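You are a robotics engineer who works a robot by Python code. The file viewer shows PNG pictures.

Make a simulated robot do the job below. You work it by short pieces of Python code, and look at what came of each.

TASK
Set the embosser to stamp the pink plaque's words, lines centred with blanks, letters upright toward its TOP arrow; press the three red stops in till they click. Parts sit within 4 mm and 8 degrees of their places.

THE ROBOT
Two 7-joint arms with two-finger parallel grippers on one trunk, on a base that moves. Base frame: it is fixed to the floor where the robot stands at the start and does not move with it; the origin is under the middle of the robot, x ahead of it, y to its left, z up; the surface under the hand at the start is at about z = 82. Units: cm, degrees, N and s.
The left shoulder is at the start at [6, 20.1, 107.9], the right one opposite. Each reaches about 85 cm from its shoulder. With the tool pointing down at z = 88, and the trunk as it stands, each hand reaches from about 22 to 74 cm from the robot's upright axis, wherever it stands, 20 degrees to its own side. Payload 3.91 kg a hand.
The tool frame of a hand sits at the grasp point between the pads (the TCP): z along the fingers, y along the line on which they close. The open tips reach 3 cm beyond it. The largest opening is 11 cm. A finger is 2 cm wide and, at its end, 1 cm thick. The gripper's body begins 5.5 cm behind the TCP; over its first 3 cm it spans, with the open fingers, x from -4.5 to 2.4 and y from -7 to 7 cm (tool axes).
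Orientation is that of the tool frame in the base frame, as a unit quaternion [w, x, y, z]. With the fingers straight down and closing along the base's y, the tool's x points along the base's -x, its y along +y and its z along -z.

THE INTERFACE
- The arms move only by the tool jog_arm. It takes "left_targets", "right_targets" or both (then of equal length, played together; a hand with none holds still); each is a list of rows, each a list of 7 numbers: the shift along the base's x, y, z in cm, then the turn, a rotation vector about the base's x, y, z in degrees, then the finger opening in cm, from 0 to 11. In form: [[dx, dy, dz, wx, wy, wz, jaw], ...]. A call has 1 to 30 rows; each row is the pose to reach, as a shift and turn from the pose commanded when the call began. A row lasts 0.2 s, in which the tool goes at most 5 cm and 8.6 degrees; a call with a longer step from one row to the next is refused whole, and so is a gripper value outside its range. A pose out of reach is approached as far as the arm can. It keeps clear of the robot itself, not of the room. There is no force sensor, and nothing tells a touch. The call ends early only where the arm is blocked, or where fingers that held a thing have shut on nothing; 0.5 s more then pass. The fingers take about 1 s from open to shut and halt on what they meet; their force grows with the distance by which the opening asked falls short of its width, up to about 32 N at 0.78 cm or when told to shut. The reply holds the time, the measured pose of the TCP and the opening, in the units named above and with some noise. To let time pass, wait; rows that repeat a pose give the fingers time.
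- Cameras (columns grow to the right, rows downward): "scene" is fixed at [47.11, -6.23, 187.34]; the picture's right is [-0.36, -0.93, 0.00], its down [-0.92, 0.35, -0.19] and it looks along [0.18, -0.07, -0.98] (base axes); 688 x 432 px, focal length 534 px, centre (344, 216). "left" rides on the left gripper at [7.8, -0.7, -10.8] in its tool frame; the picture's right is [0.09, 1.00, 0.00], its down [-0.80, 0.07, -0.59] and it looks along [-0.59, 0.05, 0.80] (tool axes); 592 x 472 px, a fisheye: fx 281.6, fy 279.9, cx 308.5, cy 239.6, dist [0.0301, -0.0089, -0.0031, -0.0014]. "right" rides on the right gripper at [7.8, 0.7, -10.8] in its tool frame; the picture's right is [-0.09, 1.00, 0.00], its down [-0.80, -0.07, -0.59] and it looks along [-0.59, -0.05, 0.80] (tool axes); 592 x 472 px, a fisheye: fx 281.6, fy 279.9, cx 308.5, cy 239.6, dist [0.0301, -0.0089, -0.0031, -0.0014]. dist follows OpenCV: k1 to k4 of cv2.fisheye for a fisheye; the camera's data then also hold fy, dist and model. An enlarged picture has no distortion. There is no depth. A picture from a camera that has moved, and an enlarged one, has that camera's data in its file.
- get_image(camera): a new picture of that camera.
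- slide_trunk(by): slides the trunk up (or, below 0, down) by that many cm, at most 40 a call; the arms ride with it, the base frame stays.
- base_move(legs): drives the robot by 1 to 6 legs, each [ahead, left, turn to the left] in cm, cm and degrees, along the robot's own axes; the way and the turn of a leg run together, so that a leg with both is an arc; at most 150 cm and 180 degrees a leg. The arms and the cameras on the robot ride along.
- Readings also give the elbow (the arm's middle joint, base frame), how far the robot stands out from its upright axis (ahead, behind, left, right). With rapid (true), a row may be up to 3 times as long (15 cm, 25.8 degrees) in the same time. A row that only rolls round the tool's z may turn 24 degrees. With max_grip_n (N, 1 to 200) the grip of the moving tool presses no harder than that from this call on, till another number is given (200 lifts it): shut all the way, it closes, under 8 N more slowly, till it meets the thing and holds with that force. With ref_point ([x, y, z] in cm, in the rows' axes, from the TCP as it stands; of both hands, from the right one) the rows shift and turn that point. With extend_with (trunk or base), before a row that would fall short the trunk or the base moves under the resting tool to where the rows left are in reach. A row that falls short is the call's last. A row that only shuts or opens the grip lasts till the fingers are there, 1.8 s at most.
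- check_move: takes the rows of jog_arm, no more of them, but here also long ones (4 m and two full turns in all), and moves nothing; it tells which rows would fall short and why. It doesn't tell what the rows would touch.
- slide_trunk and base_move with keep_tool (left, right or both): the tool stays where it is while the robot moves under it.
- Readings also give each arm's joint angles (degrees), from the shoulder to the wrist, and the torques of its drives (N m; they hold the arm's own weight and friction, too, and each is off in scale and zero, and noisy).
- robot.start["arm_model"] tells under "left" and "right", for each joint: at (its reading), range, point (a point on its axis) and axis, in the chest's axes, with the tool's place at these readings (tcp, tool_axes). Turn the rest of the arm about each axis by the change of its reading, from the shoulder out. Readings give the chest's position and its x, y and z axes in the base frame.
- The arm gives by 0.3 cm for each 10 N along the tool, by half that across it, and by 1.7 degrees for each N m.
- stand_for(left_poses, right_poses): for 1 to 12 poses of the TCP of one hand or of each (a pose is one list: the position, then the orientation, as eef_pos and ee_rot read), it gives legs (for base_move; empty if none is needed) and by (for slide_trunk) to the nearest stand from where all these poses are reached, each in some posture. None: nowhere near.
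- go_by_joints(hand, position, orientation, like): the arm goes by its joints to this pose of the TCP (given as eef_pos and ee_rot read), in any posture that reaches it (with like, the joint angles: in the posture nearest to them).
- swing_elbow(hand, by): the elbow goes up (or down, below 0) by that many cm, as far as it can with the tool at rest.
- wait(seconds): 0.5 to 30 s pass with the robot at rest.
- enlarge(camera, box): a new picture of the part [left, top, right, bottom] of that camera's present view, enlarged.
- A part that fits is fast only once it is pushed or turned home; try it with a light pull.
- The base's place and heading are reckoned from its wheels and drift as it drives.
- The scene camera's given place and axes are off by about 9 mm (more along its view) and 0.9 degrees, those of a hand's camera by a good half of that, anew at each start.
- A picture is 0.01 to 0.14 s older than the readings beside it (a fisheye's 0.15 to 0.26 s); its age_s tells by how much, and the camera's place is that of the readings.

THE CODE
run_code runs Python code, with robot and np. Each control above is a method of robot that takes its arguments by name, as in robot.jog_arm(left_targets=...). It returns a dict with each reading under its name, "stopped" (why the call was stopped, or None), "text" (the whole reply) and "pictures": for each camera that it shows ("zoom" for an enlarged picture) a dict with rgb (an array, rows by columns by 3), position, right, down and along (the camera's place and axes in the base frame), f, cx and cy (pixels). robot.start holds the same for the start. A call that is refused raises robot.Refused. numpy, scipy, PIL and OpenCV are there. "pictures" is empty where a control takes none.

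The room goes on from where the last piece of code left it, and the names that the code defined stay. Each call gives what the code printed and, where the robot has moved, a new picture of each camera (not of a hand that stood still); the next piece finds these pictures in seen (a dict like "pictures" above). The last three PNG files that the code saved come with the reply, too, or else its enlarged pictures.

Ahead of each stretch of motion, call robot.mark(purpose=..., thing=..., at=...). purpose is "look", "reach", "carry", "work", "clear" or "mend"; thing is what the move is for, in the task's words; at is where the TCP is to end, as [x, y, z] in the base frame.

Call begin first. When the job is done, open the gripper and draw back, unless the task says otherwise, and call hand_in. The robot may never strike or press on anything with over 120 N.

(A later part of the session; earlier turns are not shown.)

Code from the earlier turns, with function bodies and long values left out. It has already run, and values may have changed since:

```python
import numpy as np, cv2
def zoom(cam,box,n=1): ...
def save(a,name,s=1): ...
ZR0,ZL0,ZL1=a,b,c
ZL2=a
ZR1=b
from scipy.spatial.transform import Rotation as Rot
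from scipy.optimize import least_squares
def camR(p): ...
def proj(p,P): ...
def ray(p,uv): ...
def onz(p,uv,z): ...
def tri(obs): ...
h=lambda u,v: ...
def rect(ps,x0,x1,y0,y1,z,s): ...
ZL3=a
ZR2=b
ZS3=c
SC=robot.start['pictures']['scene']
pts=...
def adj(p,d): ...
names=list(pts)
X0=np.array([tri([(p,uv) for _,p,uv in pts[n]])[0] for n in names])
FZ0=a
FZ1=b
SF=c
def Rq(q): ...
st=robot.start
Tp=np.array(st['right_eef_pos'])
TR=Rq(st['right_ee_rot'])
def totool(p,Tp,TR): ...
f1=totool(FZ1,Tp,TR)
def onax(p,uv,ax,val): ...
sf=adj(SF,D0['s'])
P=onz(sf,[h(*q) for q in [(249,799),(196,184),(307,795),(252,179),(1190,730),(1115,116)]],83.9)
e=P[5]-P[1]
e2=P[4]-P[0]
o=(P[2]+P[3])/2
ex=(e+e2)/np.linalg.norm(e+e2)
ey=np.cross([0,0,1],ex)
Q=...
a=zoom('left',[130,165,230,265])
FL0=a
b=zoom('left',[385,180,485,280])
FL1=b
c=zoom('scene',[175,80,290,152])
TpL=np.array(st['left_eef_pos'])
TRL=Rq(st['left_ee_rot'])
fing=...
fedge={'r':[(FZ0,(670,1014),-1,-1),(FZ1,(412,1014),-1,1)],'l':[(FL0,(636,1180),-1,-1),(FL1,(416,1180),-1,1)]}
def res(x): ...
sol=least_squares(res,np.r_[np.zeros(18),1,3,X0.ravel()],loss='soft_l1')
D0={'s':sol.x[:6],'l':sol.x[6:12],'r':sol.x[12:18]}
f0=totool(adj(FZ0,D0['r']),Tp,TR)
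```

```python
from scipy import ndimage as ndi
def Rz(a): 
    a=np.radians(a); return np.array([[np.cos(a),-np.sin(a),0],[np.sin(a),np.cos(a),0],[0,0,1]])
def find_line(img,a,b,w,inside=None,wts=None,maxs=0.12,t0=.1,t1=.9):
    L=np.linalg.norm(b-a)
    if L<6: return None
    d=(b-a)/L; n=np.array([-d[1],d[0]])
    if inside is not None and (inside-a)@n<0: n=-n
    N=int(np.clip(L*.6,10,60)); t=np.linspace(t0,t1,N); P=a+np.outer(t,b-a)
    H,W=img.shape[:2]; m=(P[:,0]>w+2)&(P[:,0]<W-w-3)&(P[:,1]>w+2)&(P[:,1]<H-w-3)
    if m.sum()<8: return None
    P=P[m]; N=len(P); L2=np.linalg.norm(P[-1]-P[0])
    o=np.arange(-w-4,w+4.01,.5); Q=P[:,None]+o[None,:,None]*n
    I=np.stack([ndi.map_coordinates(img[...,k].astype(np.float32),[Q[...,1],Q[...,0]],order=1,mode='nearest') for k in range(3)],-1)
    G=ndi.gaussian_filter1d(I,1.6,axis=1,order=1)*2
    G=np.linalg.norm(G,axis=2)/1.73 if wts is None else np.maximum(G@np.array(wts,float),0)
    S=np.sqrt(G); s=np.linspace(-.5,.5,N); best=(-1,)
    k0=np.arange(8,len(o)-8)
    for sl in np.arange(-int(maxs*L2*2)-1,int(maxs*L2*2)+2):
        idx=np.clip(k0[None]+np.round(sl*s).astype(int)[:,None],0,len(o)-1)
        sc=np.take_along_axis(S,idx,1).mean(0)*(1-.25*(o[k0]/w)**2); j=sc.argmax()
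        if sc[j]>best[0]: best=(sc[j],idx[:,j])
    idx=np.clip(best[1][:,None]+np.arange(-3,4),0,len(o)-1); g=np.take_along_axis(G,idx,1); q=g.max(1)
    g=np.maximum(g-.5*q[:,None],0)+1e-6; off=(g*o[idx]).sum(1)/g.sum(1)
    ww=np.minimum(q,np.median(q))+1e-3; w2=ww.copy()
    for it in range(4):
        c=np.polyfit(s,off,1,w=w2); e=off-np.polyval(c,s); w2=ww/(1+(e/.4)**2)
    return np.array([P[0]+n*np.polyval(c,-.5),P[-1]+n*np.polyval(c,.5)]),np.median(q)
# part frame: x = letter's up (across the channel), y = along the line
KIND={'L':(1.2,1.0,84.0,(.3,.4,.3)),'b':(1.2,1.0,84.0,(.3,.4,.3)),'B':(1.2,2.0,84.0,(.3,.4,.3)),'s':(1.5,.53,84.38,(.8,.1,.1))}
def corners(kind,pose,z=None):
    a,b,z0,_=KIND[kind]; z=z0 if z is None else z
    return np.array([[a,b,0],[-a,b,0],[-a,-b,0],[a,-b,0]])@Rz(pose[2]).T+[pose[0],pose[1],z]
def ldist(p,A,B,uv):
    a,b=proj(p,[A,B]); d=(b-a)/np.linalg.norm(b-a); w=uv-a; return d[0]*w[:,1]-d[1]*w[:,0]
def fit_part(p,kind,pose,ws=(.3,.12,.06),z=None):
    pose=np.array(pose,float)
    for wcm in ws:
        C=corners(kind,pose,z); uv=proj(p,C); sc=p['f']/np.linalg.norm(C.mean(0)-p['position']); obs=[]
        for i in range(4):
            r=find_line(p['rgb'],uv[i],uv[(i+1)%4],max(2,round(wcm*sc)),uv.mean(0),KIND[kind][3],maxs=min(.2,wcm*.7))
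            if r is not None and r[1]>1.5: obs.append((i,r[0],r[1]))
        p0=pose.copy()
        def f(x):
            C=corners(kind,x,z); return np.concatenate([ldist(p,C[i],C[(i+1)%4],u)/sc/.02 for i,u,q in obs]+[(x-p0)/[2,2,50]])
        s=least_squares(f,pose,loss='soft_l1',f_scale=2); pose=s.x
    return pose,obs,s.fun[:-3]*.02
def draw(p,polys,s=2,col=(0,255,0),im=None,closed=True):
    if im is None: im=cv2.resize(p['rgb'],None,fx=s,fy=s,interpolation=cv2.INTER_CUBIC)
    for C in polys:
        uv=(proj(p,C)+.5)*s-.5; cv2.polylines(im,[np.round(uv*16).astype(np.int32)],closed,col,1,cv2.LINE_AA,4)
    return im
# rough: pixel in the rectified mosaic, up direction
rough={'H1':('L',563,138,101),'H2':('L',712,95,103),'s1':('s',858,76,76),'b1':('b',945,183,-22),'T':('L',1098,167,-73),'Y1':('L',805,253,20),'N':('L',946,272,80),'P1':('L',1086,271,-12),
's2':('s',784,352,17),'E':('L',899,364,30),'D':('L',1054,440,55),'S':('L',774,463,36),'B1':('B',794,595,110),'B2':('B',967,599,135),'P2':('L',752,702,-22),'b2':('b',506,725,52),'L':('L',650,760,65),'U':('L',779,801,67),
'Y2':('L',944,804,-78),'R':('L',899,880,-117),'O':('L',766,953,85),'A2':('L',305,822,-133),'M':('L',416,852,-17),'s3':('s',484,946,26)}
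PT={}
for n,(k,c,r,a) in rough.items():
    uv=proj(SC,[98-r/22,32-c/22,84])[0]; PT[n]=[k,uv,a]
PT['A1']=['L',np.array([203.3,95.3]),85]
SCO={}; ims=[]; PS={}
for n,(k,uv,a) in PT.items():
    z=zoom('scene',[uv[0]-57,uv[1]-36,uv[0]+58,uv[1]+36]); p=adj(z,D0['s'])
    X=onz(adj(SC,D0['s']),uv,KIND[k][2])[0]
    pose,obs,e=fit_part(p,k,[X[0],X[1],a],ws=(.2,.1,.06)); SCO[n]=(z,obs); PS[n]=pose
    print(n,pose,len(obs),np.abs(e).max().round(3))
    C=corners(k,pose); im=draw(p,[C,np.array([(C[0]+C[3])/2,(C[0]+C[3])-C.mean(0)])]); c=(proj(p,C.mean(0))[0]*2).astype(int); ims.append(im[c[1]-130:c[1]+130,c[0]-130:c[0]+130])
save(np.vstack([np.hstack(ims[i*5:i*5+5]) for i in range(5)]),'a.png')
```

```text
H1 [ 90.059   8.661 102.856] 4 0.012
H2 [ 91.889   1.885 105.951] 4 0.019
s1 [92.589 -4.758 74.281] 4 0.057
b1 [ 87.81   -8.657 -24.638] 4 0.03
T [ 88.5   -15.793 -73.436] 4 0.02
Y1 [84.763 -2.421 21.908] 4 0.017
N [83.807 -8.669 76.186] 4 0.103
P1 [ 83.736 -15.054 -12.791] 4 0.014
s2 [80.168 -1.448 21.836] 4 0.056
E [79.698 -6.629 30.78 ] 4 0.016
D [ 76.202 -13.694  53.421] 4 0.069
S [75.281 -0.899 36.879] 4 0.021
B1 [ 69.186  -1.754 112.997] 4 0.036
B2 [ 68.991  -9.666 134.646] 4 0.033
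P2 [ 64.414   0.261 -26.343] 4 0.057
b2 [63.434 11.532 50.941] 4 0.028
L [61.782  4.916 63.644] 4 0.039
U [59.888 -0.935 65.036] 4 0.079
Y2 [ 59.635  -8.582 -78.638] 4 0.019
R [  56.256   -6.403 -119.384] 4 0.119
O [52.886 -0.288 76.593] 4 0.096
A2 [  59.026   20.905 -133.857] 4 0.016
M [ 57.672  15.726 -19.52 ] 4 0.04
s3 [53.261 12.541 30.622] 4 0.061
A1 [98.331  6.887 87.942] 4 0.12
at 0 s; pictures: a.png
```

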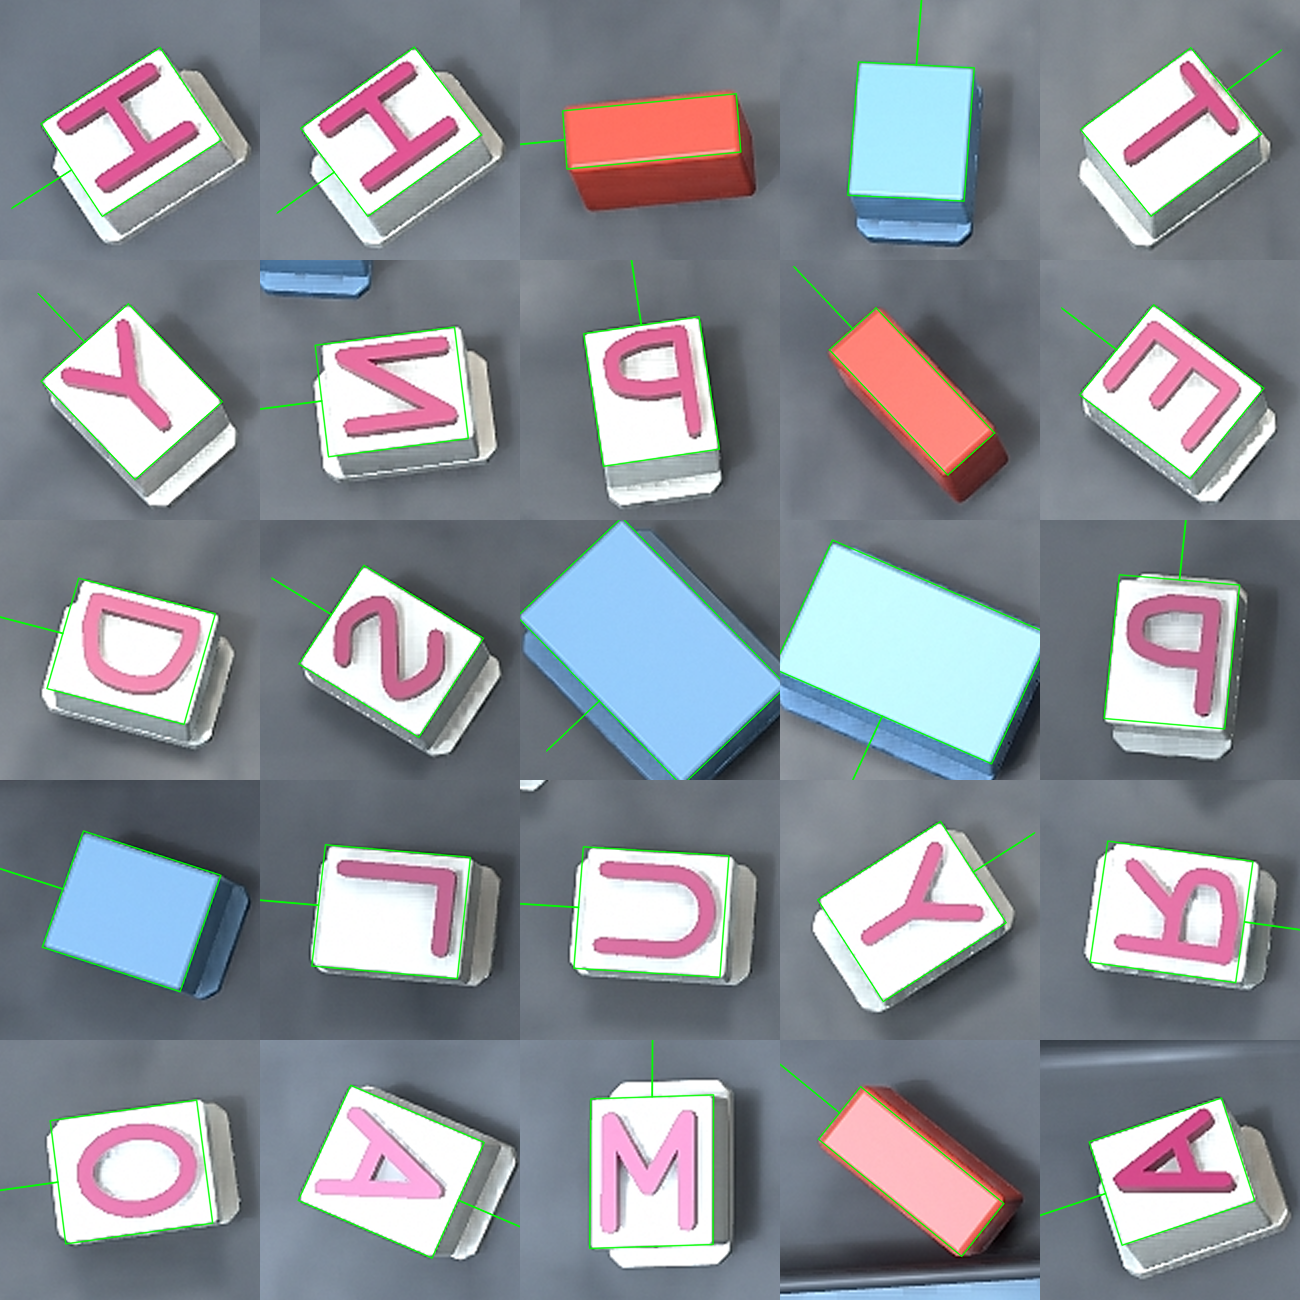

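```python
def vz(p,top,ztop,uvs):
    X=onz(p,h(*top),ztop)[0]; out=[]
    for uv in uvs:
        zs=np.arange(ztop-4,ztop+1,.01); e=np.linalg.norm(proj(p,np.c_[np.tile(X[:2],(len(zs),1)),zs])-h(*uv),axis=1); out.append((round(zs[e.argmin()]-ztop,2),round(e.min(),1)))
    return out
l2=adj(ZL2,D0['l']); r1=adj(ZR1,D0['r']); l0=adj(FL0,D0['l'])
print('M',vz(l2,(581,580),84,[(568,529)]),'b',vz(l2,(217,899),84,[(213,849)]),'A',vz(l2,(974,690),84,[(957,639)]))
print('M',vz(r1,(516,597),84,[(474,568)]))
print('stop',vz(l2,(331,305),84.38,[(318,235)]),vz(r1,(405,437),84.38,[(338,393)]))
print('rail',vz(l0,(401,266),83.3,[(415,254)]),'plate',vz(l0,(497,248),82.67,[(515,232)]))
AM=robot.start['arm_model']
def fk(q,side='right'):
    m=AM[side]; R=np.eye(3); t=np.zeros(3); ps=[]; ax=[]
    for i in range(7):
        p=np.array(m['point'][i]); a=np.array(m['axis'][i]); a=a/np.linalg.norm(a)
        ps.append(R@p+t); ax.append(R@a)
        Ri=Rot.from_rotvec(a*np.radians(q[i]-m['at'][i])).as_matrix()
        t=t+R@(p-Ri@p); R=R@Ri
    return R@np.array(m['tcp'])+t,R@np.array(m['tool_axes']).T,np.array(ps),np.array(ax)
RNG=np.array(AM['right']['range'])
def Rtool(a):  # a: azimuth of the tool's x (camera side), fingers down
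    return Rz(a-180)@np.diag([-1.,1,-1])
def ik(P,R,q0,side='right',it=60,null=.05):
    q=np.array(q0,float); mid=RNG.mean(1); hw=(RNG[:,1]-RNG[:,0])/2
    for k in range(it):
        p,Rr,ps,ax=fk(q,side); e=np.r_[P-p,20*Rot.from_matrix(R@Rr.T).as_rotvec()]
        J=np.vstack([np.cross(ax,p-ps).T,20*ax.T]); Ji=J.T@np.linalg.inv(J@J.T+1.0*np.eye(6))
        g=-((q-mid)/hw)**5*null*(k<it-8)
        dq=np.degrees(Ji@e+(np.eye(7)-Ji@J)@g); dq*=min(1,15/(np.abs(dq).max()+1e-9)); q=np.clip(q+dq,RNG[:,0],RNG[:,1])
    return q,np.linalg.norm(e)
print(np.linalg.norm(fk([0,0,0,2,0,0,0])[2][5]-fk([0,0,0,2,0,0,0])[2][1]),np.linalg.norm(fk([0,0,0,152,0,0,0])[2][5]-fk([0,0,0,2,0,0,0])[2][1]))
U=np.array([np.cos(np.radians(-17.4)),np.sin(np.radians(-17.4)),0]); V=np.cross([0,0,1],U)
for n in ('legR','legL','tripod','post'): X=sol.x[20:].reshape(-1,3)[names.index(n)]; print(n,X@U,X@V)
X=onz(adj(SC,D0['s']),[(69,353),(300,338),(470,326)],82); print(X@U,X@V)
for n,p in PS.items(): print(n,round(p[:2]@U[:2],1),round(p[:2]@V[:2],1),end='; ')
def quat(R): q=Rot.from_matrix(R).as_quat(); return [q[3],q[0],q[1],q[2]]
poses=[[PS[n][0],PS[n][1],z]+quat(Rtool(PS[n][2]+90)) for n,z in (('A1',86),('A1',92),('T',86),('A2',86),('s3',86),('O',86),('M',86))]+[[54,-43,86]+quat(Rtool(73)),[45.5,-40,86]+quat(Rtool(73))]
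print(robot.stand_for(right_poses=[[float(x) for x in p] for p in poses]))
print(onz(adj(ZL3,D0['l']),[h(560,521),h(640,531),h(720,537)],5))
print(onz(adj(ZR2,D0['r']),[h(592,470),h(600,505),h(630,545),h(670,568),h(780,558)],5))
print(onz(adj(ZS3,D0['s']),[h(190,688),h(300,637),h(370,620),h(420,628),h(460,652)],5))
```

```text
M [(np.float64(-1.2), np.float64(0.3))] b [(np.float64(-1.11), np.float64(0.3))] A [(np.float64(-1.16), np.float64(1.0))]
M [(np.float64(-1.16), np.float64(0.1))]
stop [(np.float64(-1.75), np.float64(0.7))] [(np.float64(-1.88), np.float64(0.4))]
rail [(np.float64(-0.5), np.float64(0.1))] plate [(np.float64(-0.69), np.float64(0.2))]
64.9932136666765 15.930298732705792
legR 44.57738530471341 -34.62056389807762
legL 44.912884811495616 60.74032470041499
tripod 29.546680332372812 -19.63538600572303
post 12.39379935960698 -42.124408660278434
[41.476 41.272 41.305] [ 63.866  18.722 -14.453]
H1 83.3 35.2; H2 87.1 29.3; s1 89.8 23.1; b1 86.4 18.0; T 89.2 11.4; Y1 81.6 23.0; N 82.6 16.8; P1 84.4 10.7; s2 76.9 22.6; E 78.0 17.5; D 76.8 9.7; S 72.1 21.7; B1 66.5 19.0; B2 68.7 11.4; P2 61.4 19.5; b2 57.1 30.0; L 57.5 23.2; U 57.4 17.0; Y2 59.5 9.6; R 55.6 10.7; O 50.6 15.5; A2 50.1 37.6; M 50.3 32.3; s3 47.1 27.9; A1 91.8 36.0; {'stopped': None, 'text': 'legs: None\nby: None', 'legs': None, 'by': None, 'pictures': {}}
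[[ 24.42  -11.054   5.   ]
 [ 24.58    0.398   5.   ]
 [ 24.298  11.941   5.   ]]
[[ 11.975 -23.757   5.   ]
 [ 15.804 -22.981   5.   ]
 [ 20.725 -18.851   5.   ]
 [ 24.02  -12.811   5.   ]
 [ 24.39    4.275   5.   ]]
[[ 23.826   2.362   5.   ]
 [ 24.378  -8.919   5.   ]
 [ 23.432 -15.604   5.   ]
 [ 21.068 -19.682   5.   ]
 [ 17.714 -22.321   5.   ]]
at 0 s; pictures: scene
```

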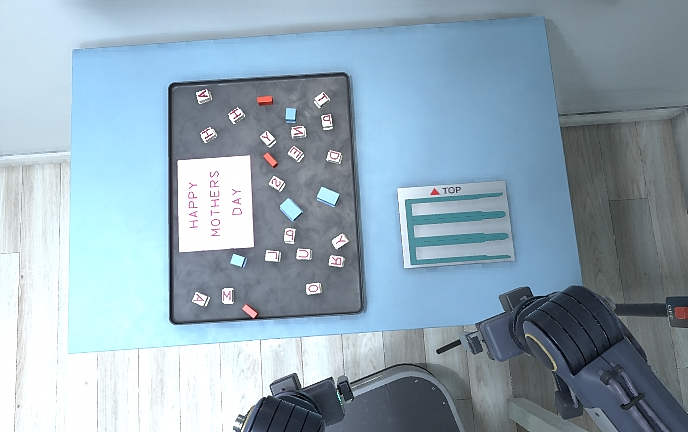

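```python
l3=adj(ZL3,D0['l']); r2=adj(ZR2,D0['r'])
for a,b in [((317,569),(477,665)),((872,825),(991,794)),((226,565),(444,673)),((916,873),(1073,826))]:
    X,e=tri([(l3,h(*a)),(r2,h(*b))]); print(X,e,X@U)
def test_stand(bu,bv,hd,verbose=True):
    B=bu*U+bv*V; Rb=Rz(hd); C=B+Rb@[.31,0,107.8]
    sh=C+Rb@[5.86,-20.09,0]; print('base',B,'shoulder uv',sh@U,sh@V)
    def solve(P,a,q0): return ik(Rb.T@(np.array(P)-C),Rb.T@Rtool(a),q0)
    q0=AM['right']['at']
    for a in (73,-107,253):
      for P in ([54,-42,86.5],[45.8,-39.5,86.5],[59.5,-25,86.5]):
        q,e=solve(P,a,q0); print('place',a,q.round(0),round(e,2))
    for n,p in PS.items():
        if n in 'NLU': continue
        q,e=solve([p[0],p[1],86.2],np.degrees(np.arctan2(sh[1]-p[1],sh[0]-p[0])),q0)
        rel=(p[2]+90-np.degrees(np.arctan2(sh[1]-p[1],sh[0]-p[0]))+180)%360-180
        print(n,round(np.hypot(*(p[:2]-sh[:2])),1),q.round(0),round(e,2),'j7',round(q[6]-rel))
test_stand(13.6,25,29)
```

```text
[ 33.111 -44.688  10.433] [np.float64(0.4), np.float64(0.4)] 44.95904765236864
[60.521 42.54  12.644] [np.float64(0.27), np.float64(0.27)] 45.03069838323776
[ 32.936 -44.981  33.21 ] [np.float64(0.29), np.float64(0.29)] 44.87970785183202
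[60.616 43.484 33.951] [np.float64(0.05), np.float64(0.05)] 44.83848438316222
base [20.454 19.789  0.   ] shoulder uv 32.403565281127804 15.61368375141957
place 73 [ 71.  41. -45.  78.  40.  56.  13.] 0.0
place 73 [ 72.  39. -52.  90.  49.  53.  -4.] 0.0
place 73 [ 57.  23. -29. 107.  15.  33.  43.] 0.0
place -107 [  82.   36.  -25.   78.   24.   51. -157.] 0.0
place -107 [ -31.  -48. -110.   90.  -54.   56. -114.] 0.0
place -107 [  64.   22.  -20.  107.    8.   32. -132.] 0.0
place 253 [  82.   36.  -25.   78.   24.   51. -157.] 0.0
place 253 [ -31.  -48. -110.   90.  -54.   56. -114.] 0.0
place 253 [  64.   22.  -20.  107.    8.   32. -132.] 0.0
H1 54.6 [ 25.  51.   0.  66. -22.  56.  12.] 0.0 j7 3
H2 56.4 [ 30.  52.  -2.  60. -18.  59.   9.] 0.0 j7 -10
s1 57.9 [ 36.  53.  -4.  54. -14.  61.   7.] 0.0 j7 12
b1 54.0 [ 39.  45.  -7.  68. -12.  54.   7.] 0.0 j7 107
T 56.9 [ 44.  49. -10.  58.  -6.  59.   3.] 0.0 j7 145
Y1 49.8 [ 33.  41.  -5.  80. -17.  48.  11.] 0.0 j7 71
P1 52.2 [ 44.  41. -11.  73.  -7.  51.   4.] 0.0 j7 84
s2 45.1 [ 32.  36.  -5.  92. -20.  42.  15.] 0.0 j7 74
E 45.7 [ 37.  35.  -8.  91. -15.  42.  11.] 0.0 j7 55
D 44.8 [ 43.  32. -13.  93.  -8.  40.   6.] 0.0 j7 17
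S 40.2 [ 32.  31.  -6. 104. -22.  36.  18.] 0.0 j7 62
B1 34.3 [ 32.  25.  -9. 116. -25.  28.  22.] 0.0 j7 -13
B2 36.6 [ 41.  24. -13. 112. -14.  30.  12.] 0.0 j7 -57
P2 29.2 [ 30.  21.  -9. 127. -33.  23.  30.] 0.0 j7 137
b2 28.6 [ 13.  27.  -3. 128. -45.  26.  41.] 0.0 j7 93
Y2 27.7 [ 43.  16. -17. 130. -18.  19.  17.] 0.0 j7 156
R 23.7 [ 41.  14. -17. 137. -28.  14.  27.] 0.0 j7 -153
O 18.1 [ 27.  14. -20. 148. -63.  10.  62.] 0.0 j7 58
A2 28.2 [ -1.  34.   3. 129. -52.  28.  47.] 0.0 j7 -55
M 24.5 [  3.  29.  -2. 136. -56.  23.  53.] 0.0 j7 188
s3 19.1 [  0.  26.  -8. 146. -71.  18.  69.] 0.0 j7 151
A1 62.8 [ 27.  68.   1.  30. -19.  74.   5.] 0.0 j7 9
at 0 s; pictures: none, as the robot has not moved
```

```python
robot.mark(purpose='reach',thing='first blank, from a stand that reaches all type and the embosser',at=[63.4,11.5,86.2])
last=robot.base_move(legs=[[16,9,29]]); print(last['text'])
```

```text
time: 2.2
left_eef_pos: [43.27, 35.54, 113.61]
left_ee_rot: [0.0, -0.254, 0.967, 0.0]
left_finger_gap: 11.02
left_joint angles: [-35.4, 17.9, 1.4, 96.0, -16.7, 79.0, 41.9]
left_joint torques: [-4.84, -7.25, 2.17, -5.13, 0.05, -0.03, 0.04]
left_elbow: [13.3, 42.48, 140.05]
right_eef_pos: [57.46, 9.16, 114.5]
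right_ee_rot: [-0.001, -0.253, 0.967, -0.001]
right_finger_gap: 11.0
right_joint angles: [5.9, 1.1, 14.9, 101.1, -20.3, 81.6, 12.8]
right_joint torques: [-2.12, -6.88, 2.38, -5.92, 0.04, 0.05, 0.0]
right_elbow: [34.56, -11.72, 139.3]
trunk travel left (down, up): [-52.3, 6.7]
robot x, y, heading: [12.86, 12.6, 29.5]
stands out: [42.8, 28.7, 32.5, 38.6]
chest position: [13.28, 12.88, 107.89]
chest axes: [[0.871, 0.4912, -0.0015], [-0.4912, 0.871, 0.0003], [0.0015, 0.0004, 1.0]]
at 2 s; pictures: scene, right, left
```

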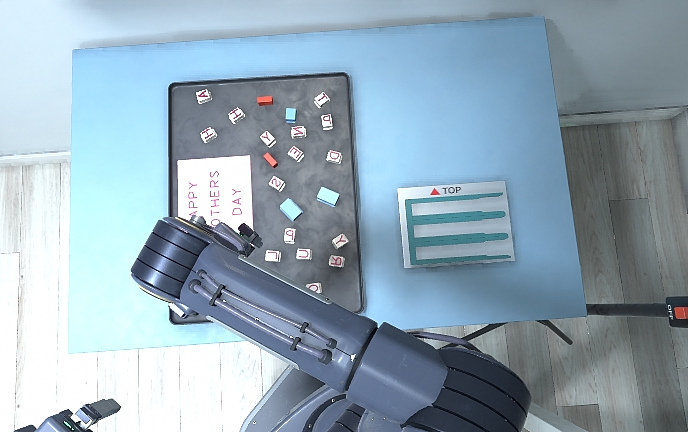

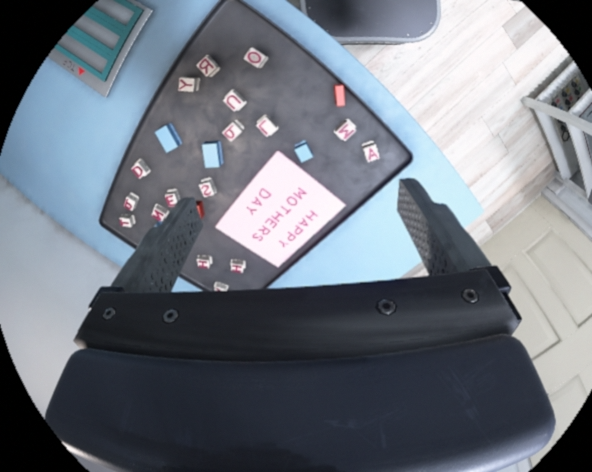

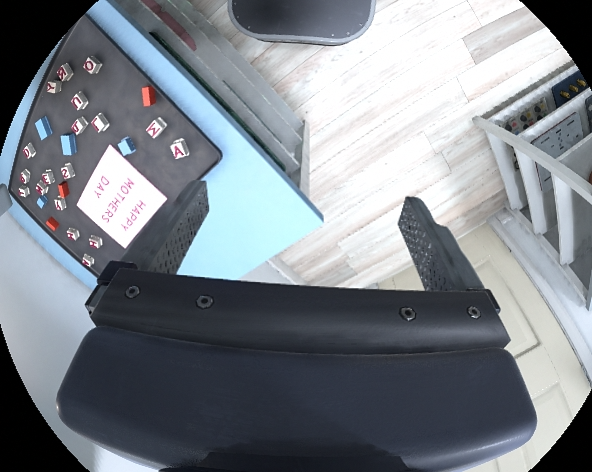

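```python
def tocam(p,d): M=camR(p); return np.r_[M@d[:3],M@d[3:]]
HE={'right':tocam(ZR0,D0['r']),'left':tocam(ZL0,D0['l'])}
def adjc(p,d): M=camR(p); return adj(p,np.r_[M.T@d[:3],M.T@d[3:]])
def zoom_at(cam,P,half_cm=None,half_px=None,full=None):
    full=full or robot.get_image(camera=cam)['pictures'][cam]
    pf=adjc(full,HE[cam]); P=np.atleast_2d(P); uv=proj(pf,P); c=(uv.min(0)+uv.max(0))/2
    hp=half_px or max(42,(uv.max(0)-uv.min(0)).max()/2+12)
    box=[max(0,c[0]-hp),max(0,c[1]-hp),min(592,c[0]+hp),min(472,c[1]+hp)]
    return zoom(cam,box)
for cam in ('right','left'):
  for n in ('b2','B1','B2','s3','A2','M','Y2'):
    k=PT[n][0]; z=zoom_at(cam,corners(k,PS[n])); p=adjc(z,HE[cam])
    pose,obs,e=fit_part(p,k,PS[n],ws=(.5,.25,.12,.06)); print(cam,n,pose-PS[n],np.abs(e).max().round(3))
a=zoom('left',[80,0,330,200]); save(a['rgb'],'a.png',2); ZL4=a
b=zoom('right',[250,0,450,120]); save(b['rgb'],'b.png',2); ZR4=b
```

```text
right b2 [-0.206  0.151 -0.024] 0.029
right B1 [0.168 0.674 0.039] 0.041
right B2 [-0.281  0.284  0.103] 0.021
right s3 [0.217 0.606 0.014] 0.065
right A2 [-0.269  0.012 -0.02 ] 0.051
right M [-0.263  0.352 -0.077] 0.138
right Y2 [0.33  0.065 0.079] 0.034
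left b2 [-0.058  0.019 26.594] 0.0
left B1 [ 0.017  0.973 -0.024] 0.072
left B2 [-0.639  0.417  0.252] 0.016
Traceback (most recent call last):
  File "code15", line 14, in <module>
    pose,obs,e=fit_part(p,k,PS[n],ws=(.5,.25,.12,.06)); print(cam,n,pose-PS[n],np.abs(e).max().round(3))
                                                                               ~~~~~~~~~~~~~^^
ValueError: zero-size array to reduction operation maximum which has no identity
at 2 s; pictures: 086_zoom.png, 088_zoom.png, 090_zoom.png
```

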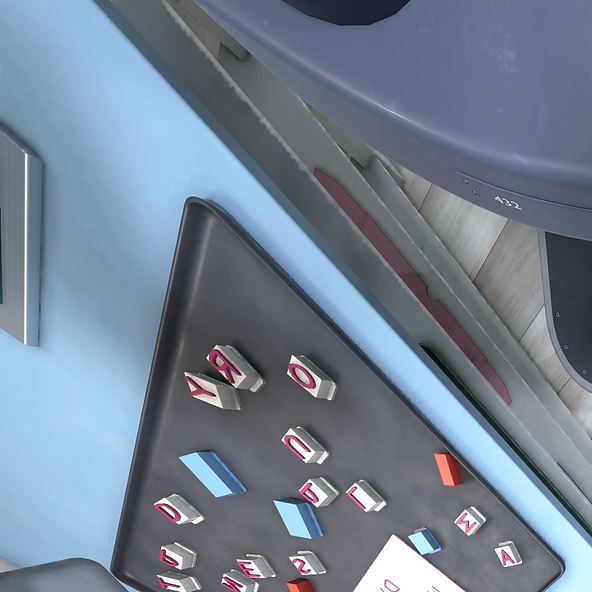

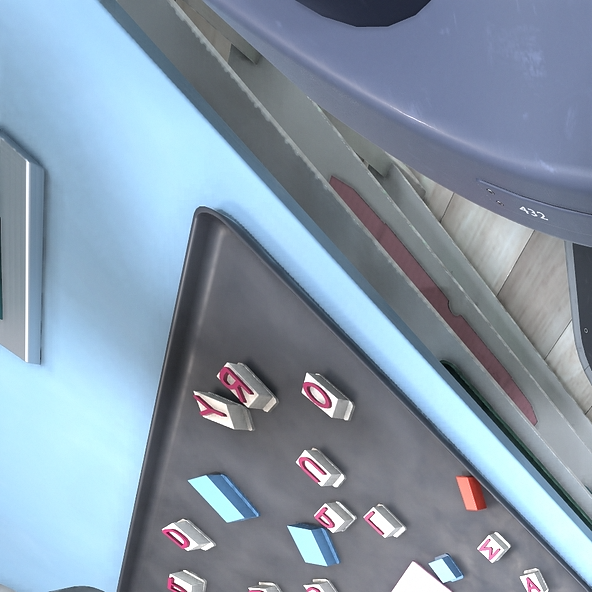

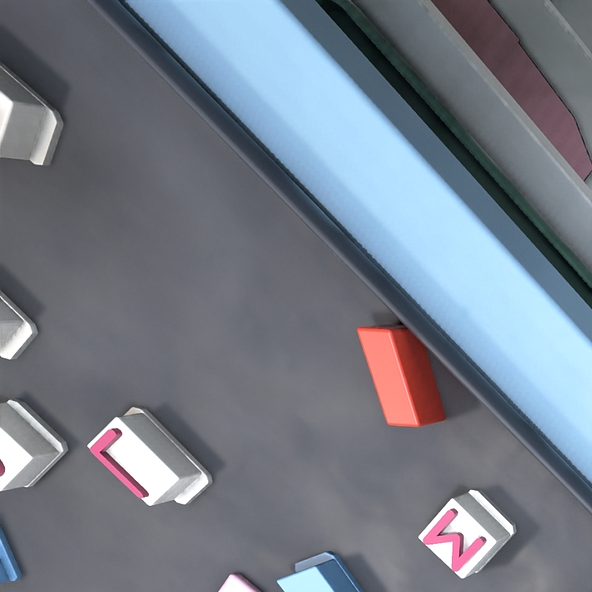

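```python
last=robot.base_move(legs=[[9.9,2.8,0]]); print(last['text'])
```

```text
time: 3.7
left_eef_pos: [50.62, 43.09, 113.67]
left_ee_rot: [-0.001, -0.255, 0.967, -0.001]
left_finger_gap: 11.02
left_joint angles: [-35.4, 18.0, 1.4, 95.9, -16.7, 79.0, 41.9]
left_joint torques: [-5.57, -7.42, 2.26, -4.94, 0.06, -0.01, 0.06]
left_elbow: [20.44, 49.08, 140.18]
right_eef_pos: [65.0, 16.72, 114.42]
right_ee_rot: [-0.001, -0.254, 0.967, -0.001]
right_finger_gap: 11.0
right_joint angles: [5.9, 1.2, 14.9, 101.1, -20.3, 81.6, 12.8]
right_joint torques: [-2.31, -6.97, 2.45, -5.74, 0.09, 0.09, -0.01]
right_elbow: [41.92, -4.22, 139.29]
trunk travel left (down, up): [-52.3, 6.7]
robot x, y, heading: [20.24, 20.21, 29.6]
stands out: [42.8, 28.7, 32.5, 38.6]
chest position: [20.7, 20.33, 107.81]
chest axes: [[0.8697, 0.4936, -0.0019], [-0.4936, 0.8697, 0.0004], [0.0018, 0.0006, 1.0]]
at 4 s; pictures: scene, right, left
```

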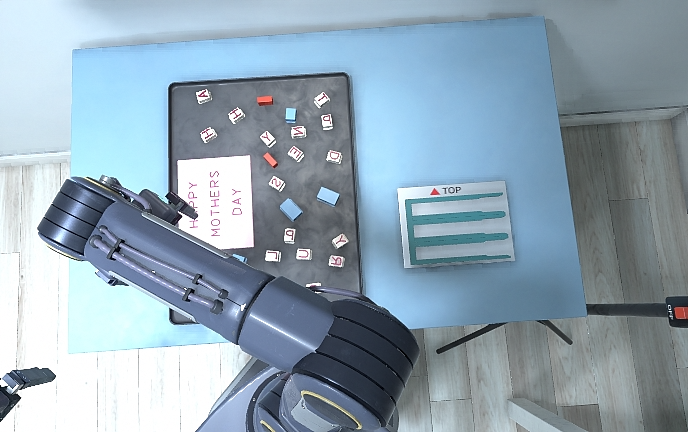

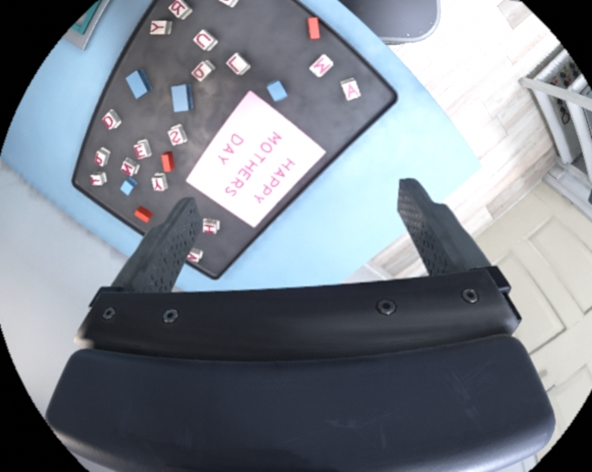

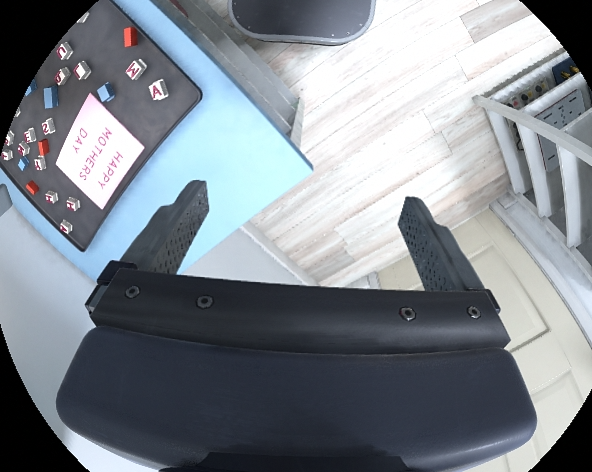

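```python
for s_ in ('right','left'):
    p=totool(seen[s_],np.array(last[s_+'_eef_pos']),Rq(last[s_+'_ee_rot'])); print(p['position'],camR(p).ravel())
def part_edges(kind,pose,z,campos):
    a,b,_,_=KIND[kind]; c=Rz(pose[2]).T@(campos-[pose[0],pose[1],z]); E=[]
    for s in (1,-1):
        E.append((np.array([-a,s*b,0.]),np.array([a,s*b,0.])))
        t=(s*c[0]-a)/c[2]   # >0: that side face is seen
        if kind!='L' or t>0.07 or t<-0.27: E.append((np.array([s*a,-b,0.]),np.array([s*a,b,0.])))
        elif t>-0.22 and t<0.03: E.append((np.array([s*1.5,-b+.25,-1.2]),np.array([s*1.5,b-.25,-1.2])))
    return E
def W(pose,z,P): return np.atleast_2d(P)@Rz(pose[2]).T+[pose[0],pose[1],z]
def coarse(p,segs,cen,wts,rng,step=.04):
    g=p['rgb'].astype(np.float32)@np.array(wts,np.float32); sc=p['f']/np.linalg.norm(cen-p['position']); sg=max(1,sc*.04)
    gx=ndi.gaussian_filter(g,sg,order=(0,1)); gy=ndi.gaussian_filter(g,sg,order=(1,0))
    P=[];Nn=[]; c=proj(p,cen)[0]
    for A,B in segs:
        a,b=proj(p,[A,B]); d=(b-a)/np.linalg.norm(b-a); n=np.array([-d[1],d[0]]); n*=np.sign((c-a)@n)
        for t in np.linspace(.05,.95,14): P.append(A+t*(B-A)); Nn.append(n)
    P=np.array(P);Nn=np.array(Nn); r=np.arange(-rng,rng+1e-6,step); D=np.array([[x,y,0] for x in r for y in r])
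    uv=proj(p,(P[None]+D[:,None]).reshape(-1,3)); co=[uv[:,1],uv[:,0]]
    v=ndi.map_coordinates(gx,co,order=1).reshape(len(D),-1)*Nn[:,0]+ndi.map_coordinates(gy,co,order=1).reshape(len(D),-1)*Nn[:,1]
    return D[np.sqrt(np.maximum(v,0)).mean(1).argmax()]
def fit_part(p,kind,pose,z=None,rng=.6,ws=(.12,.06)):
    pose=np.array(pose,float); z=KIND[kind][2] if z is None else z
    E=part_edges(kind,pose,z,p['position'])
    if rng: pose[:2]+=coarse(p,[W(pose,z,e) for e in E],W(pose,z,[0,0,0])[0],KIND[kind][3],rng)[:2]
    sc=p['f']/np.linalg.norm(W(pose,z,[0,0,0])[0]-p['position'])
    for wcm in ws:
        obs=[]; c=proj(p,W(pose,z,[0,0,0]))[0]
        for e in E:
            a,b=proj(p,W(pose,z,e)); r=find_line(p['rgb'],a,b,max(2,round(wcm*sc)),c,KIND[kind][3],maxs=min(.2,wcm*.7))
            if r is not None and r[1]>1.5: obs.append((np.array(e),r[0]))
        p0=pose.copy()
        def f(x): return np.concatenate([ldist(p,*W(p0+x,z,e),u)/sc/.02 for e,u in obs]+[x/[2,2,50]])
        s=least_squares(f,np.zeros(3),loss='soft_l1',f_scale=2,x_scale=[1,1,30]); pose=p0+s.x
    return pose,obs,(np.abs(s.fun[:-3]).max()*.02 if obs else 9)
def crop(im,c,r):
    im=np.pad(im,((r,r),(r,r),(0,0))); c=np.clip(np.array(c).astype(int),0,[im.shape[1]-2*r,im.shape[0]-2*r]); return im[c[1]:c[1]+2*r,c[0]:c[0]+2*r]
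def nopic(p): return {k:v for k,v in p.items() if k!='rgb'}
OBS=[]  # (view id, cam, nominal camera, object, segment, points)
for n in PT:
    k=PT[n][0]; z=SCO[n][0]; pose,obs,e=fit_part(adj(z,D0['s']),k,PS[n],rng=.2); print(n,pose-PS[n],len(obs),round(e,3)); PS[n]=pose
    if e<.08: OBS+=[('s','scene',nopic(z),n,s,u) for s,u in obs]
ims=[]
for n in ('b2','B1','B2','s3','A2','M','Y2','S','s2','D','P2','E','Y1','b1','s1'):
    k=PT[n][0]; z=zoom_at('right',corners(k,PS[n]),full=seen['right']); p=adjc(z,HE['right'])
    pose,obs,e=fit_part(p,k,PS[n],rng=1.0); print(n,pose-PS[n],len(obs),round(e,3),z['f'])
    if e<.1: OBS+=[('v0','right',nopic(z),n,s,u) for s,u in obs]
    ims.append(crop(draw(p,[corners(k,pose)]),proj(p,corners(k,pose).mean(0))[0]*2,130))
save(np.vstack([np.hstack(ims[i*5:i*5+5]) for i in range(3)]),'a.png')
```

```text
[  7.858   0.798 -10.862] [-0.088  0.996 -0.001 -0.8   -0.071 -0.595 -0.593 -0.051  0.803]
[  7.88   -0.506 -10.7  ] [ 0.088  0.996 -0.003 -0.802  0.069 -0.594 -0.591  0.055  0.805]
H1 [ 0.001 -0.004 -0.019] 3 0.012
H2 [ 0.    -0.001 -0.211] 3 0.011
s1 [ 0.    -0.    -0.001] 4 0.057
b1 [ 0.  0. -0.] 4 0.03
T [-0.005  0.016 -0.186] 4 0.022
Y1 [ 0.    -0.     0.001] 4 0.018
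N [-0.027 -0.112  0.004] 3 0.015
P1 [0. 0. 0.] 4 0.014
s2 [-0.    -0.     0.001] 4 0.056
E [ 0. -0. -0.] 4 0.016
D [-0.046 -0.062  0.081] 4 0.018
S [0.01  0.008 0.036] 3 0.02
B1 [-0.  0. -0.] 4 0.036
B2 [ 0.001 -0.001  0.015] 4 0.032
P2 [-0.06   0.03  -0.006] 4 0.021
b2 [ 0. -0. -0.] 4 0.028
L [-0.021 -0.043  0.019] 4 0.022
U [-0.035 -0.076  0.014] 4 0.019
Y2 [-0.001  0.004  0.09 ] 3 0.016
R [-0.062 -0.112  0.113] 4 0.018
O [-0.027 -0.109 -0.02 ] 3 0.011
A2 [ 0. -0.  0.] 4 0.016
M [-0.006  0.002  0.068] 4 0.026
s3 [-0.    -0.     0.002] 4 0.061
A1 [-0.001 -0.02   0.631] 4 0.013
b2 [0.253 0.761 0.042] 4 0.067 1373.0
B1 [0.25  0.849 0.215] 4 0.082 1136.0
B2 [0.249 0.912 0.201] 4 0.1 842.3
s3 [0.329 0.745 0.083] 4 0.085 1395.0
A2 [ 0.277  0.674 -0.002] 4 0.035 1362.9
M [0.298 0.716 0.12 ] 4 0.02 1258.9
Y2 [ 0.322  0.87  -0.238] 4 0.03 808.3
S [ 0.176  0.834 -0.057] 4 0.028 1282.5
s2 [0.162 0.861 0.045] 4 0.065 1305.6
D [0.231 0.9   0.173] 4 0.03 806.8
P2 [ 0.267  0.838 -0.046] 4 0.044 1039.1
E [ 0.189  0.886 -0.101] 3 0.008 1109.9
Y1 [ 0.137  0.867 -0.121] 4 0.016 1313.5
b1 [0.137 0.888 0.088] 4 0.044 1123.2
s1 [0.098 0.881 0.303] 4 0.063 1290.0
at 4 s; pictures: a.png
```

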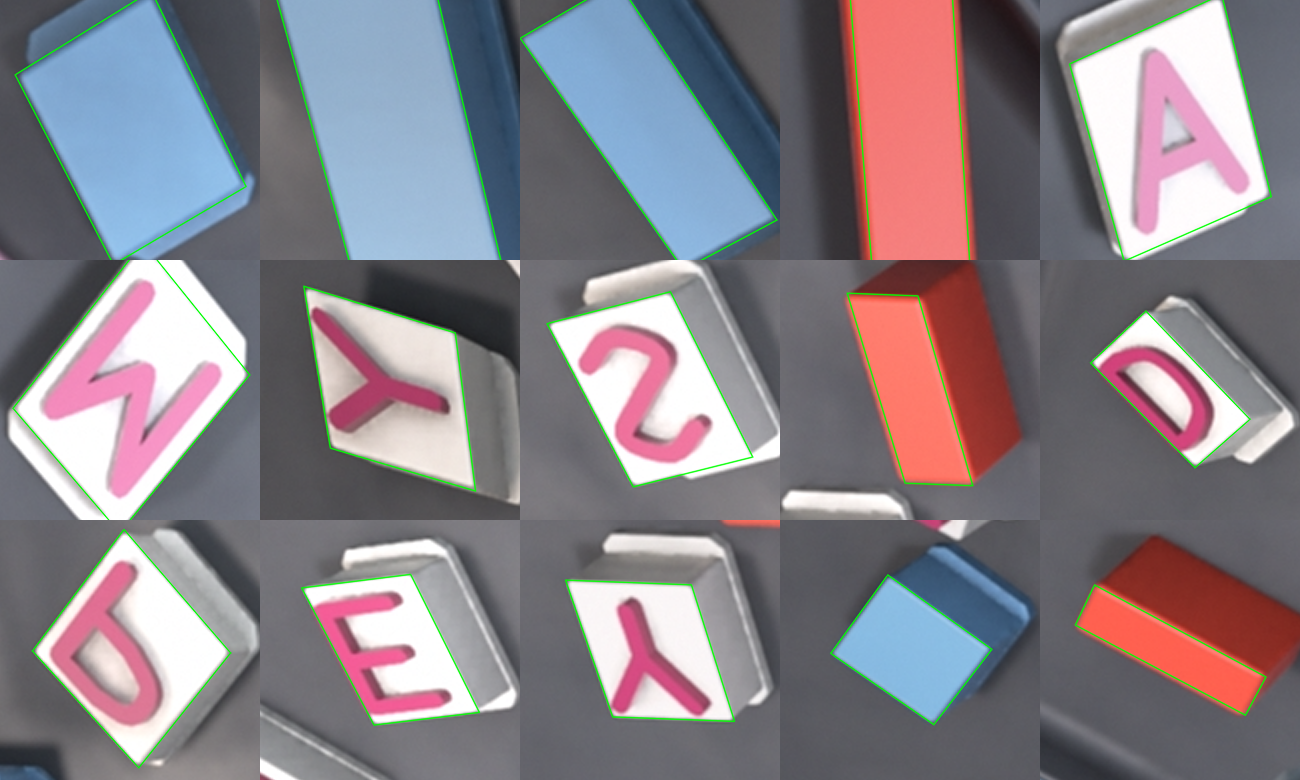

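```python
import time
LC=[4.4,0,-4.4]
def frame_edges():
    E=[]  # (A,B,inside point)
    for c in LC:
        for s in (1,-1):
            for y0,y1 in ((-.3,-4.6),(-4.6,-9.2),(-9.2,-13.6)): E.append(((c+s*1.245,y0),(c+s*1.245,y1),(c+s*2,(y0+y1)/2)))
            E.append(((c+s*1.54,-14.2),(c+s*1.54,-17.7),(c+s*2,-16)))
        E.append(((c-1.1,0),(c+1.1,0),(c,.6)))
    for s in (1,-1):
        E.append(((s*1.85,-18.57),(s*2.55,-18.57),(s*2.2,-18)))
        for y0,y1 in ((1,-6),(-6,-12),(-12,-18.4)): E.append(((s*6.6,y0),(s*6.6,y1),(s*6,(y0+y1)/2)))
        E.append(((0,1.2),(s*6.5,1.2),(s*3,.6)))
    return [np.c_[np.array(e,float),np.zeros(3)] for e in E]
FE=frame_edges(); TEAL=(-1,.6,.4)
def fit_frame(p,pose,z,ws=(.25,.1,.05),ok=None):
    pose=np.array(pose,float)
    for wcm in ws:
        obs=[]
        for e in FE:
            if ok is not None and not ok(e): continue
            Pw=W(pose,z,e); dep=(Pw-p['position'])@p['along']
            if dep.min()<2: continue
            a,b,c=proj(p,Pw); sc=p['f']/dep[2]
            r=find_line(p['rgb'],a,b,int(min(40,max(2,round(wcm*sc)))),c,TEAL,maxs=.03)
            if r is not None and r[1]>2.5: obs.append((e[:2],r[0],sc))
        p0=pose.copy()
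        def f(x): return np.concatenate([ldist(p,*W(p0+x,z,e),u)/sc/.02 for e,u,sc in obs]+[x/[1,1,5]])
        s=least_squares(f,np.zeros(3),loss='soft_l1',f_scale=1); pose=p0+s.x
    er=np.abs(s.fun[:-3]).reshape(-1,2).max(1)*.02
    return pose,[(e,u) for (e,u,sc),k in zip(obs,er) if k<.06],er
sf=adj(SF,D0['s']); o=onz(sf,[h(307,795),h(252,179)],83.3).mean(0)
FP,obs,er=fit_frame(sf,[o[0],o[1],-17.2],83.3); print(FP,len(obs),er)
OBS+=[('s','scene',nopic(SF),'F',s,u) for s,u in obs]
PS['F']=FP; ZK={'L':84.0,'s':84.38,'F':83.3}
FOBS=[(totool(nopic(p),Tp,TR),uv,sx,sy,11.0) for p,uv,sx,sy in fing['r']]
CAMT=np.array([7.8,.7,-10.8])
for f_ in FOBS: f_[0]['position']=CAMT.copy()
SD=D0['s'].copy(); SD[:2]+=[.22,.83]
for n in PS: PS[n]=PS[n]+[.22,.83,0]
VD={}; INS={'L':0.,'b':.03,'s':.04}; FING=np.array([.96,2.97])
def kind_of(n): return 'F' if n=='F' else PT[n][0]
def BA(verbose=True):
    global SD,FING
    from scipy.sparse import lil_matrix
    objs=list(PS); views=sorted({o[0] for o in OBS}-{'s'}); no=len(objs)
    x0=np.r_[SD,HE['right'],ZK['L'],ZK['s'],ZK['F'],INS['L'],INS['b'],INS['s'],FING,np.ravel([PS[n] for n in objs]),np.ravel([VD.get(v,np.zeros(6)) for v in views])]
    vi=np.array([views.index(o[0])+1 if o[0]!='s' else 0 for o in OBS]); oi=np.array([objs.index(o[3]) for o in OBS])
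    ki=np.array([{'L':0,'b':1,'B':1,'s':2,'F':3}[kind_of(o[3])] for o in OBS]); SG=np.array([o[4] for o in OBS]); UV=np.array([o[5] for o in OBS])
    K=np.array([[o[2]['f'],o[2]['cx'],o[2]['cy']] for o in OBS]); XY=(UV-K[:,None,1:])/K[:,None,:1]
    cams=[next(o[2] for o in OBS if o[0]==v) for v in ['s']+views]
    M0=np.array([camR(c) for c in cams]); C0=np.array([c['position'] for c in cams])
    mid=SG.mean(1); mid[:,2]=0; nrm=mid/(np.linalg.norm(mid,axis=1)[:,None]+1e-9)
    def f(x):
        P=x[20:20+3*no].reshape(-1,3); vd=x[20+3*no:].reshape(-1,6)
        d=np.vstack([x[:6],np.c_[x[6:9]@M0[1:],x[9:12]@M0[1:]]+vd])
        M=M0@Rot.from_rotvec(np.radians(d[:,3:])).as_matrix().transpose(0,2,1); C=C0+d[:,:3]
        zz=np.array([x[12],x[12],x[13],x[14]])[ki]; ins=np.r_[x[15:18],0][ki]
        S=SG-(nrm*ins[:,None])[:,None]; a=np.radians(P[oi,2])[:,None]
        Wd=np.stack([S[...,0]*np.cos(a)-S[...,1]*np.sin(a)+P[oi,0][:,None],S[...,0]*np.sin(a)+S[...,1]*np.cos(a)+P[oi,1][:,None],S[...,2]+zz[:,None]],-1)
        c=np.einsum('nij,nkj->nki',M[vi],Wd-C[vi][:,None]); n=np.cross(c[:,0],c[:,1]); n/=np.linalg.norm(n,axis=1)[:,None]
        r=np.concatenate([XY,np.ones((len(XY),2,1))],-1); r/=np.linalg.norm(r,axis=2)[...,None]
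        e=np.einsum('ni,nki->nk',n,r)*np.linalg.norm(c.mean(1),axis=1)[:,None]/.015
        e=np.sign(e)*np.sqrt(2*(np.sqrt(1+e*e)-1)+1e-12)
        fr=[(proj(adjc(p,x[6:12]),[sx*x[18],sy*g/2,x[19]])[0]-h(*uv))/p['f']*15/.03 for p,uv,sx,sy,g in FOBS]
        return np.r_[e.ravel(),x[:6]/2,x[6:12]/.5,x[15:18]/.05,(x[18]-1)/.05,(x[19]-3)/.01,(vd/[.06,.06,.06,.1,.1,.1]).ravel(),np.ravel(fr),(P-x0[20:20+3*no].reshape(-1,3)).ravel()/20]
    x=x0.copy()
    for it in range(8):
        r0=f(x); J=np.array([(f(x+np.eye(len(x))[i]*1e-4)-r0)/1e-4 for i in range(len(x))]).T
        H=J.T@J; dx=-np.linalg.solve(H,J.T@r0); k=min((1,.7,.5,.25),key=lambda k:np.sum(f(x+k*dx)**2)); x=x+k*dx
        if np.abs(dx).max()<.004: break
    sd=np.sqrt(np.diag(np.linalg.inv(H)))
    SD=x[:6]; HE['right']=x[6:12]; ZK.update(L=x[12],s=x[13],F=x[14]); INS.update(L=x[15],b=x[16],s=x[17]); FING=x[18:20]
    for n,p in zip(objs,x[20:20+3*no].reshape(-1,3)): PS[n]=p
    for v,d in zip(views,x[20+3*no:].reshape(-1,6)): VD[v]=d
    for k in KIND: KIND[k]=KIND[k][:2]+(ZK['s' if k=='s' else 'L'],KIND[k][3])
    if verbose:
        print('rms',np.sqrt(np.mean(r0**2)).round(2),'scene',SD,'HE',HE['right'],sd[6:12]); print('z',x[12:15],sd[12:15],'ins',x[15:20],'F',PS['F'])
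        for v in views[-4:]: print(v,VD[v])
t=time.time(); BA(); print(time.time()-t)
CMD={'p':np.array(last['right_eef_pos'],float),'a':180+29.5,'j':11.0}
def chk(wps):
    rows=[[float(v) for v in list(np.array(P)-CMD['p'])+[0,0,a-CMD['a'],CMD['j']]] for P,a in wps]
    return robot.check_move(right_targets=rows)['text']
ent=lambda j,y=-16.5,z=86.5: W(PS['F'],z,[LC[j],y,0])[0]
pk=lambda n,z=86.3:[PS[n][0],PS[n][1],z]
print(chk([(pk('b2'),141),(ent(0),73),(pk('Y1'),112),(ent(0),73),(pk('P2'),64),(ent(0),73),(pk('A1',91),178),(pk('A1'),178),(ent(0),73)]))
print(chk([(pk('b2'),141),(ent(1),73),(pk('R'),-29),(ent(1),73),(pk('T'),16),(ent(1),73),(pk('O'),166),(ent(1),73),(pk('M'),70)]))
print(chk([(pk('b2'),141),(ent(2),73),(pk('Y2'),11),(ent(2),73),(pk('s3'),120),(ent(2),73),(pk('A2'),-44)]))
```

```text
[ 56.144 -22.901 -17.29 ] 35 [0.006 0.001 0.004 0.011 0.004 0.002 0.003 0.003 0.014 0.002 0.005 0.007 0.007 0.002 0.001 0.001 0.002 0.014 0.007 0.008 0.008 0.003 0.001 0.003
 0.001 0.003 0.015 0.071 0.025 0.024 0.021 0.002 0.068 0.014 0.015 0.014 0.008]
rms 0.62 scene [0.764 0.527 2.185 1.295 1.358 0.165] HE [0.443 0.163 0.988 0.197 0.67  0.295] [0.048 0.036 0.041 0.122 0.161 0.131]
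z [82.782 83.165 84.101] [0.181 0.18  0.317] ins [-0.011 -0.001 -0.038  0.958  3.   ] F [ 56.53  -22.417 -16.811]
v0 [ 0.034  0.028  0.003  0.024 -0.009  0.043]
0.8539440631866455
every row is in reach
every row is in reach
right hand would fall short: row 5, 7 (row 5: the arm would meet the robot's body; short by 3.4 cm and 3.0 degrees; another posture of the arm reaches the last pose; with extend_with the robot looks for a place from which the rows are in reach)
at 4 s; pictures: scene
```

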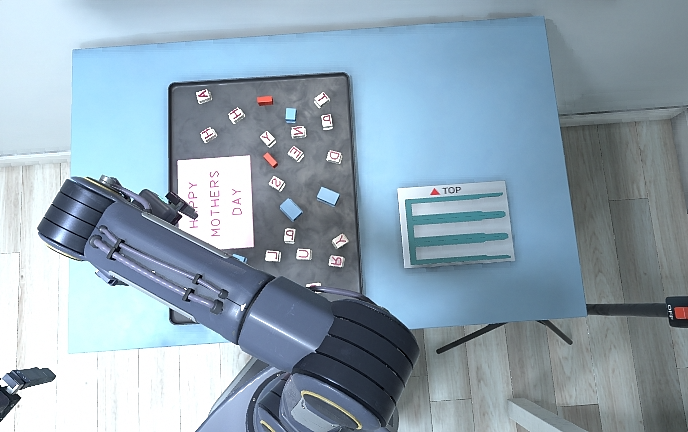

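```python
LOG=[]
def rows_for(wps,vmax=4.6,wmax=8.2,ease=True,blend=0.0):
    # wps: (pos, azimuth, jaw); a dense polyline, corners rounded, cut into rows
    K=[np.r_[CMD['p'],CMD['a'],CMD['j']]]+[np.r_[p,a,j] for p,a,j in wps]
    cost=lambda d:max(np.linalg.norm(d[:3])/vmax,abs(d[3])/wmax,1e-6)
    D=[K[0]]
    for i in range(1,len(K)):
        if blend and i<len(K)-1:
            d0=K[i]-K[i-1]; d1=K[i+1]-K[i]; A=K[i]-d0*min(.5,blend/(np.linalg.norm(d0[:3])+1e-6)); B=K[i]+d1*min(.5,blend/(np.linalg.norm(d1[:3])+1e-6))
            D+=[(1-t)**2*A+2*t*(1-t)*K[i]+t*t*B for t in np.linspace(0,1,9)]
        else: D.append(K[i])
    D=np.array(D); s=np.r_[0,np.cumsum([cost(d) for d in np.diff(D,axis=0)])]
    n=1
    while True:
        w=np.ones(n)
        if ease: i=np.arange(n); w=np.minimum(1,np.minimum(.35+.33*i,.35+.33*(n-1-i)))
        if w.sum()>=s[-1]-1e-9: break
        n+=1
    t=np.cumsum(w)/w.sum()*s[-1]
    return np.array([np.interp(t,s,D[:,k]) for k in range(5)]).T
def play(A,**kw):
    global last
    A=np.atleast_2d(A); nb=int(np.ceil(len(A)/30))
    for part in np.array_split(A,nb):
        rows=[[float(v) for v in list(r[:3]-CMD['p'])+[0,0,r[3]-CMD['a'],r[4]]] for r in part]
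        last=robot.jog_arm(right_targets=rows,**kw); r=part[-1]; CMD.update(p=r[:3].copy(),a=r[3],j=r[4])
        R=Rq(last['right_ee_rot']); e=np.array(last['right_eef_pos'])-CMD['p']; er=np.degrees(Rot.from_matrix(R@Rtool(CMD['a']).T).as_rotvec())
        LOG.append((dict(CMD),e,er,last['right_joint angles']))
        print('t',last['time'],'cmd',CMD['p'].round(2),round(CMD['a'],1),'err',e.round(2),er.round(1),'gap',last['right_finger_gap'],'q',np.round(last['right_joint angles']).astype(int))
        if last['stopped'] or np.linalg.norm(e)>1.0: print(last['text']); raise RuntimeError('stopped: %s'%last['stopped'])
    return last
def go(wps,grip=None,**kw): return play(rows_for(wps,**kw),**({'max_grip_n':grip} if grip else {}))
robot.mark(purpose='reach',thing='small blank',at=[63.7,12.3,86.2])
go([([63.7,12.3,91.5],141,4.2)]); print(last['text'], last['pictures'].keys())
```

```text
t 7.1 cmd [63.7 12.3 91.5] 141.0 err [-0.14 -0.03  0.11] [ 0.3  0.  -0.2] gap 4.19 q [ 11  17  -2 127 -34  36  84]
time: 7.1
left_eef_pos: [50.39, 43.12, 113.6]
left_ee_rot: [0.0, -0.255, 0.967, 0.0]
left_finger_gap: 11.02
left_joint angles: [-35.4, 17.9, 1.4, 96.0, -16.7, 78.9, 41.8]
left_joint torques: [-4.76, -6.98, 2.1, -5.17, 0.04, -0.06, 0.03]
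left_elbow: [20.44, 49.08, 140.18]
right_eef_pos: [63.56, 12.27, 91.61]
right_ee_rot: [-0.001, 0.335, 0.942, 0.002]
right_finger_gap: 4.19
right_joint angles: [11.1, 17.3, -1.5, 127.4, -33.8, 35.6, 83.8]
right_joint torques: [-2.86, -8.09, 2.26, -3.38, 0.11, 0.05, -0.04]
right_elbow: [50.31, -0.64, 137.56]
right joints allow a turn about the tool's z of: [170.0, -290.0]
trunk travel left (down, up): [-52.3, 6.7]
robot x, y, heading: [20.23, 20.2, 29.6]
stands out: [42.7, 28.7, 32.5, 39.8]
chest position: [20.65, 20.29, 107.81]
chest axes: [[0.8697, 0.4935, -0.0014], [-0.4935, 0.8697, 0.0005], [0.0014, 0.0003, 1.0]] dict_keys([])
at 7 s; pictures: scene, right
```

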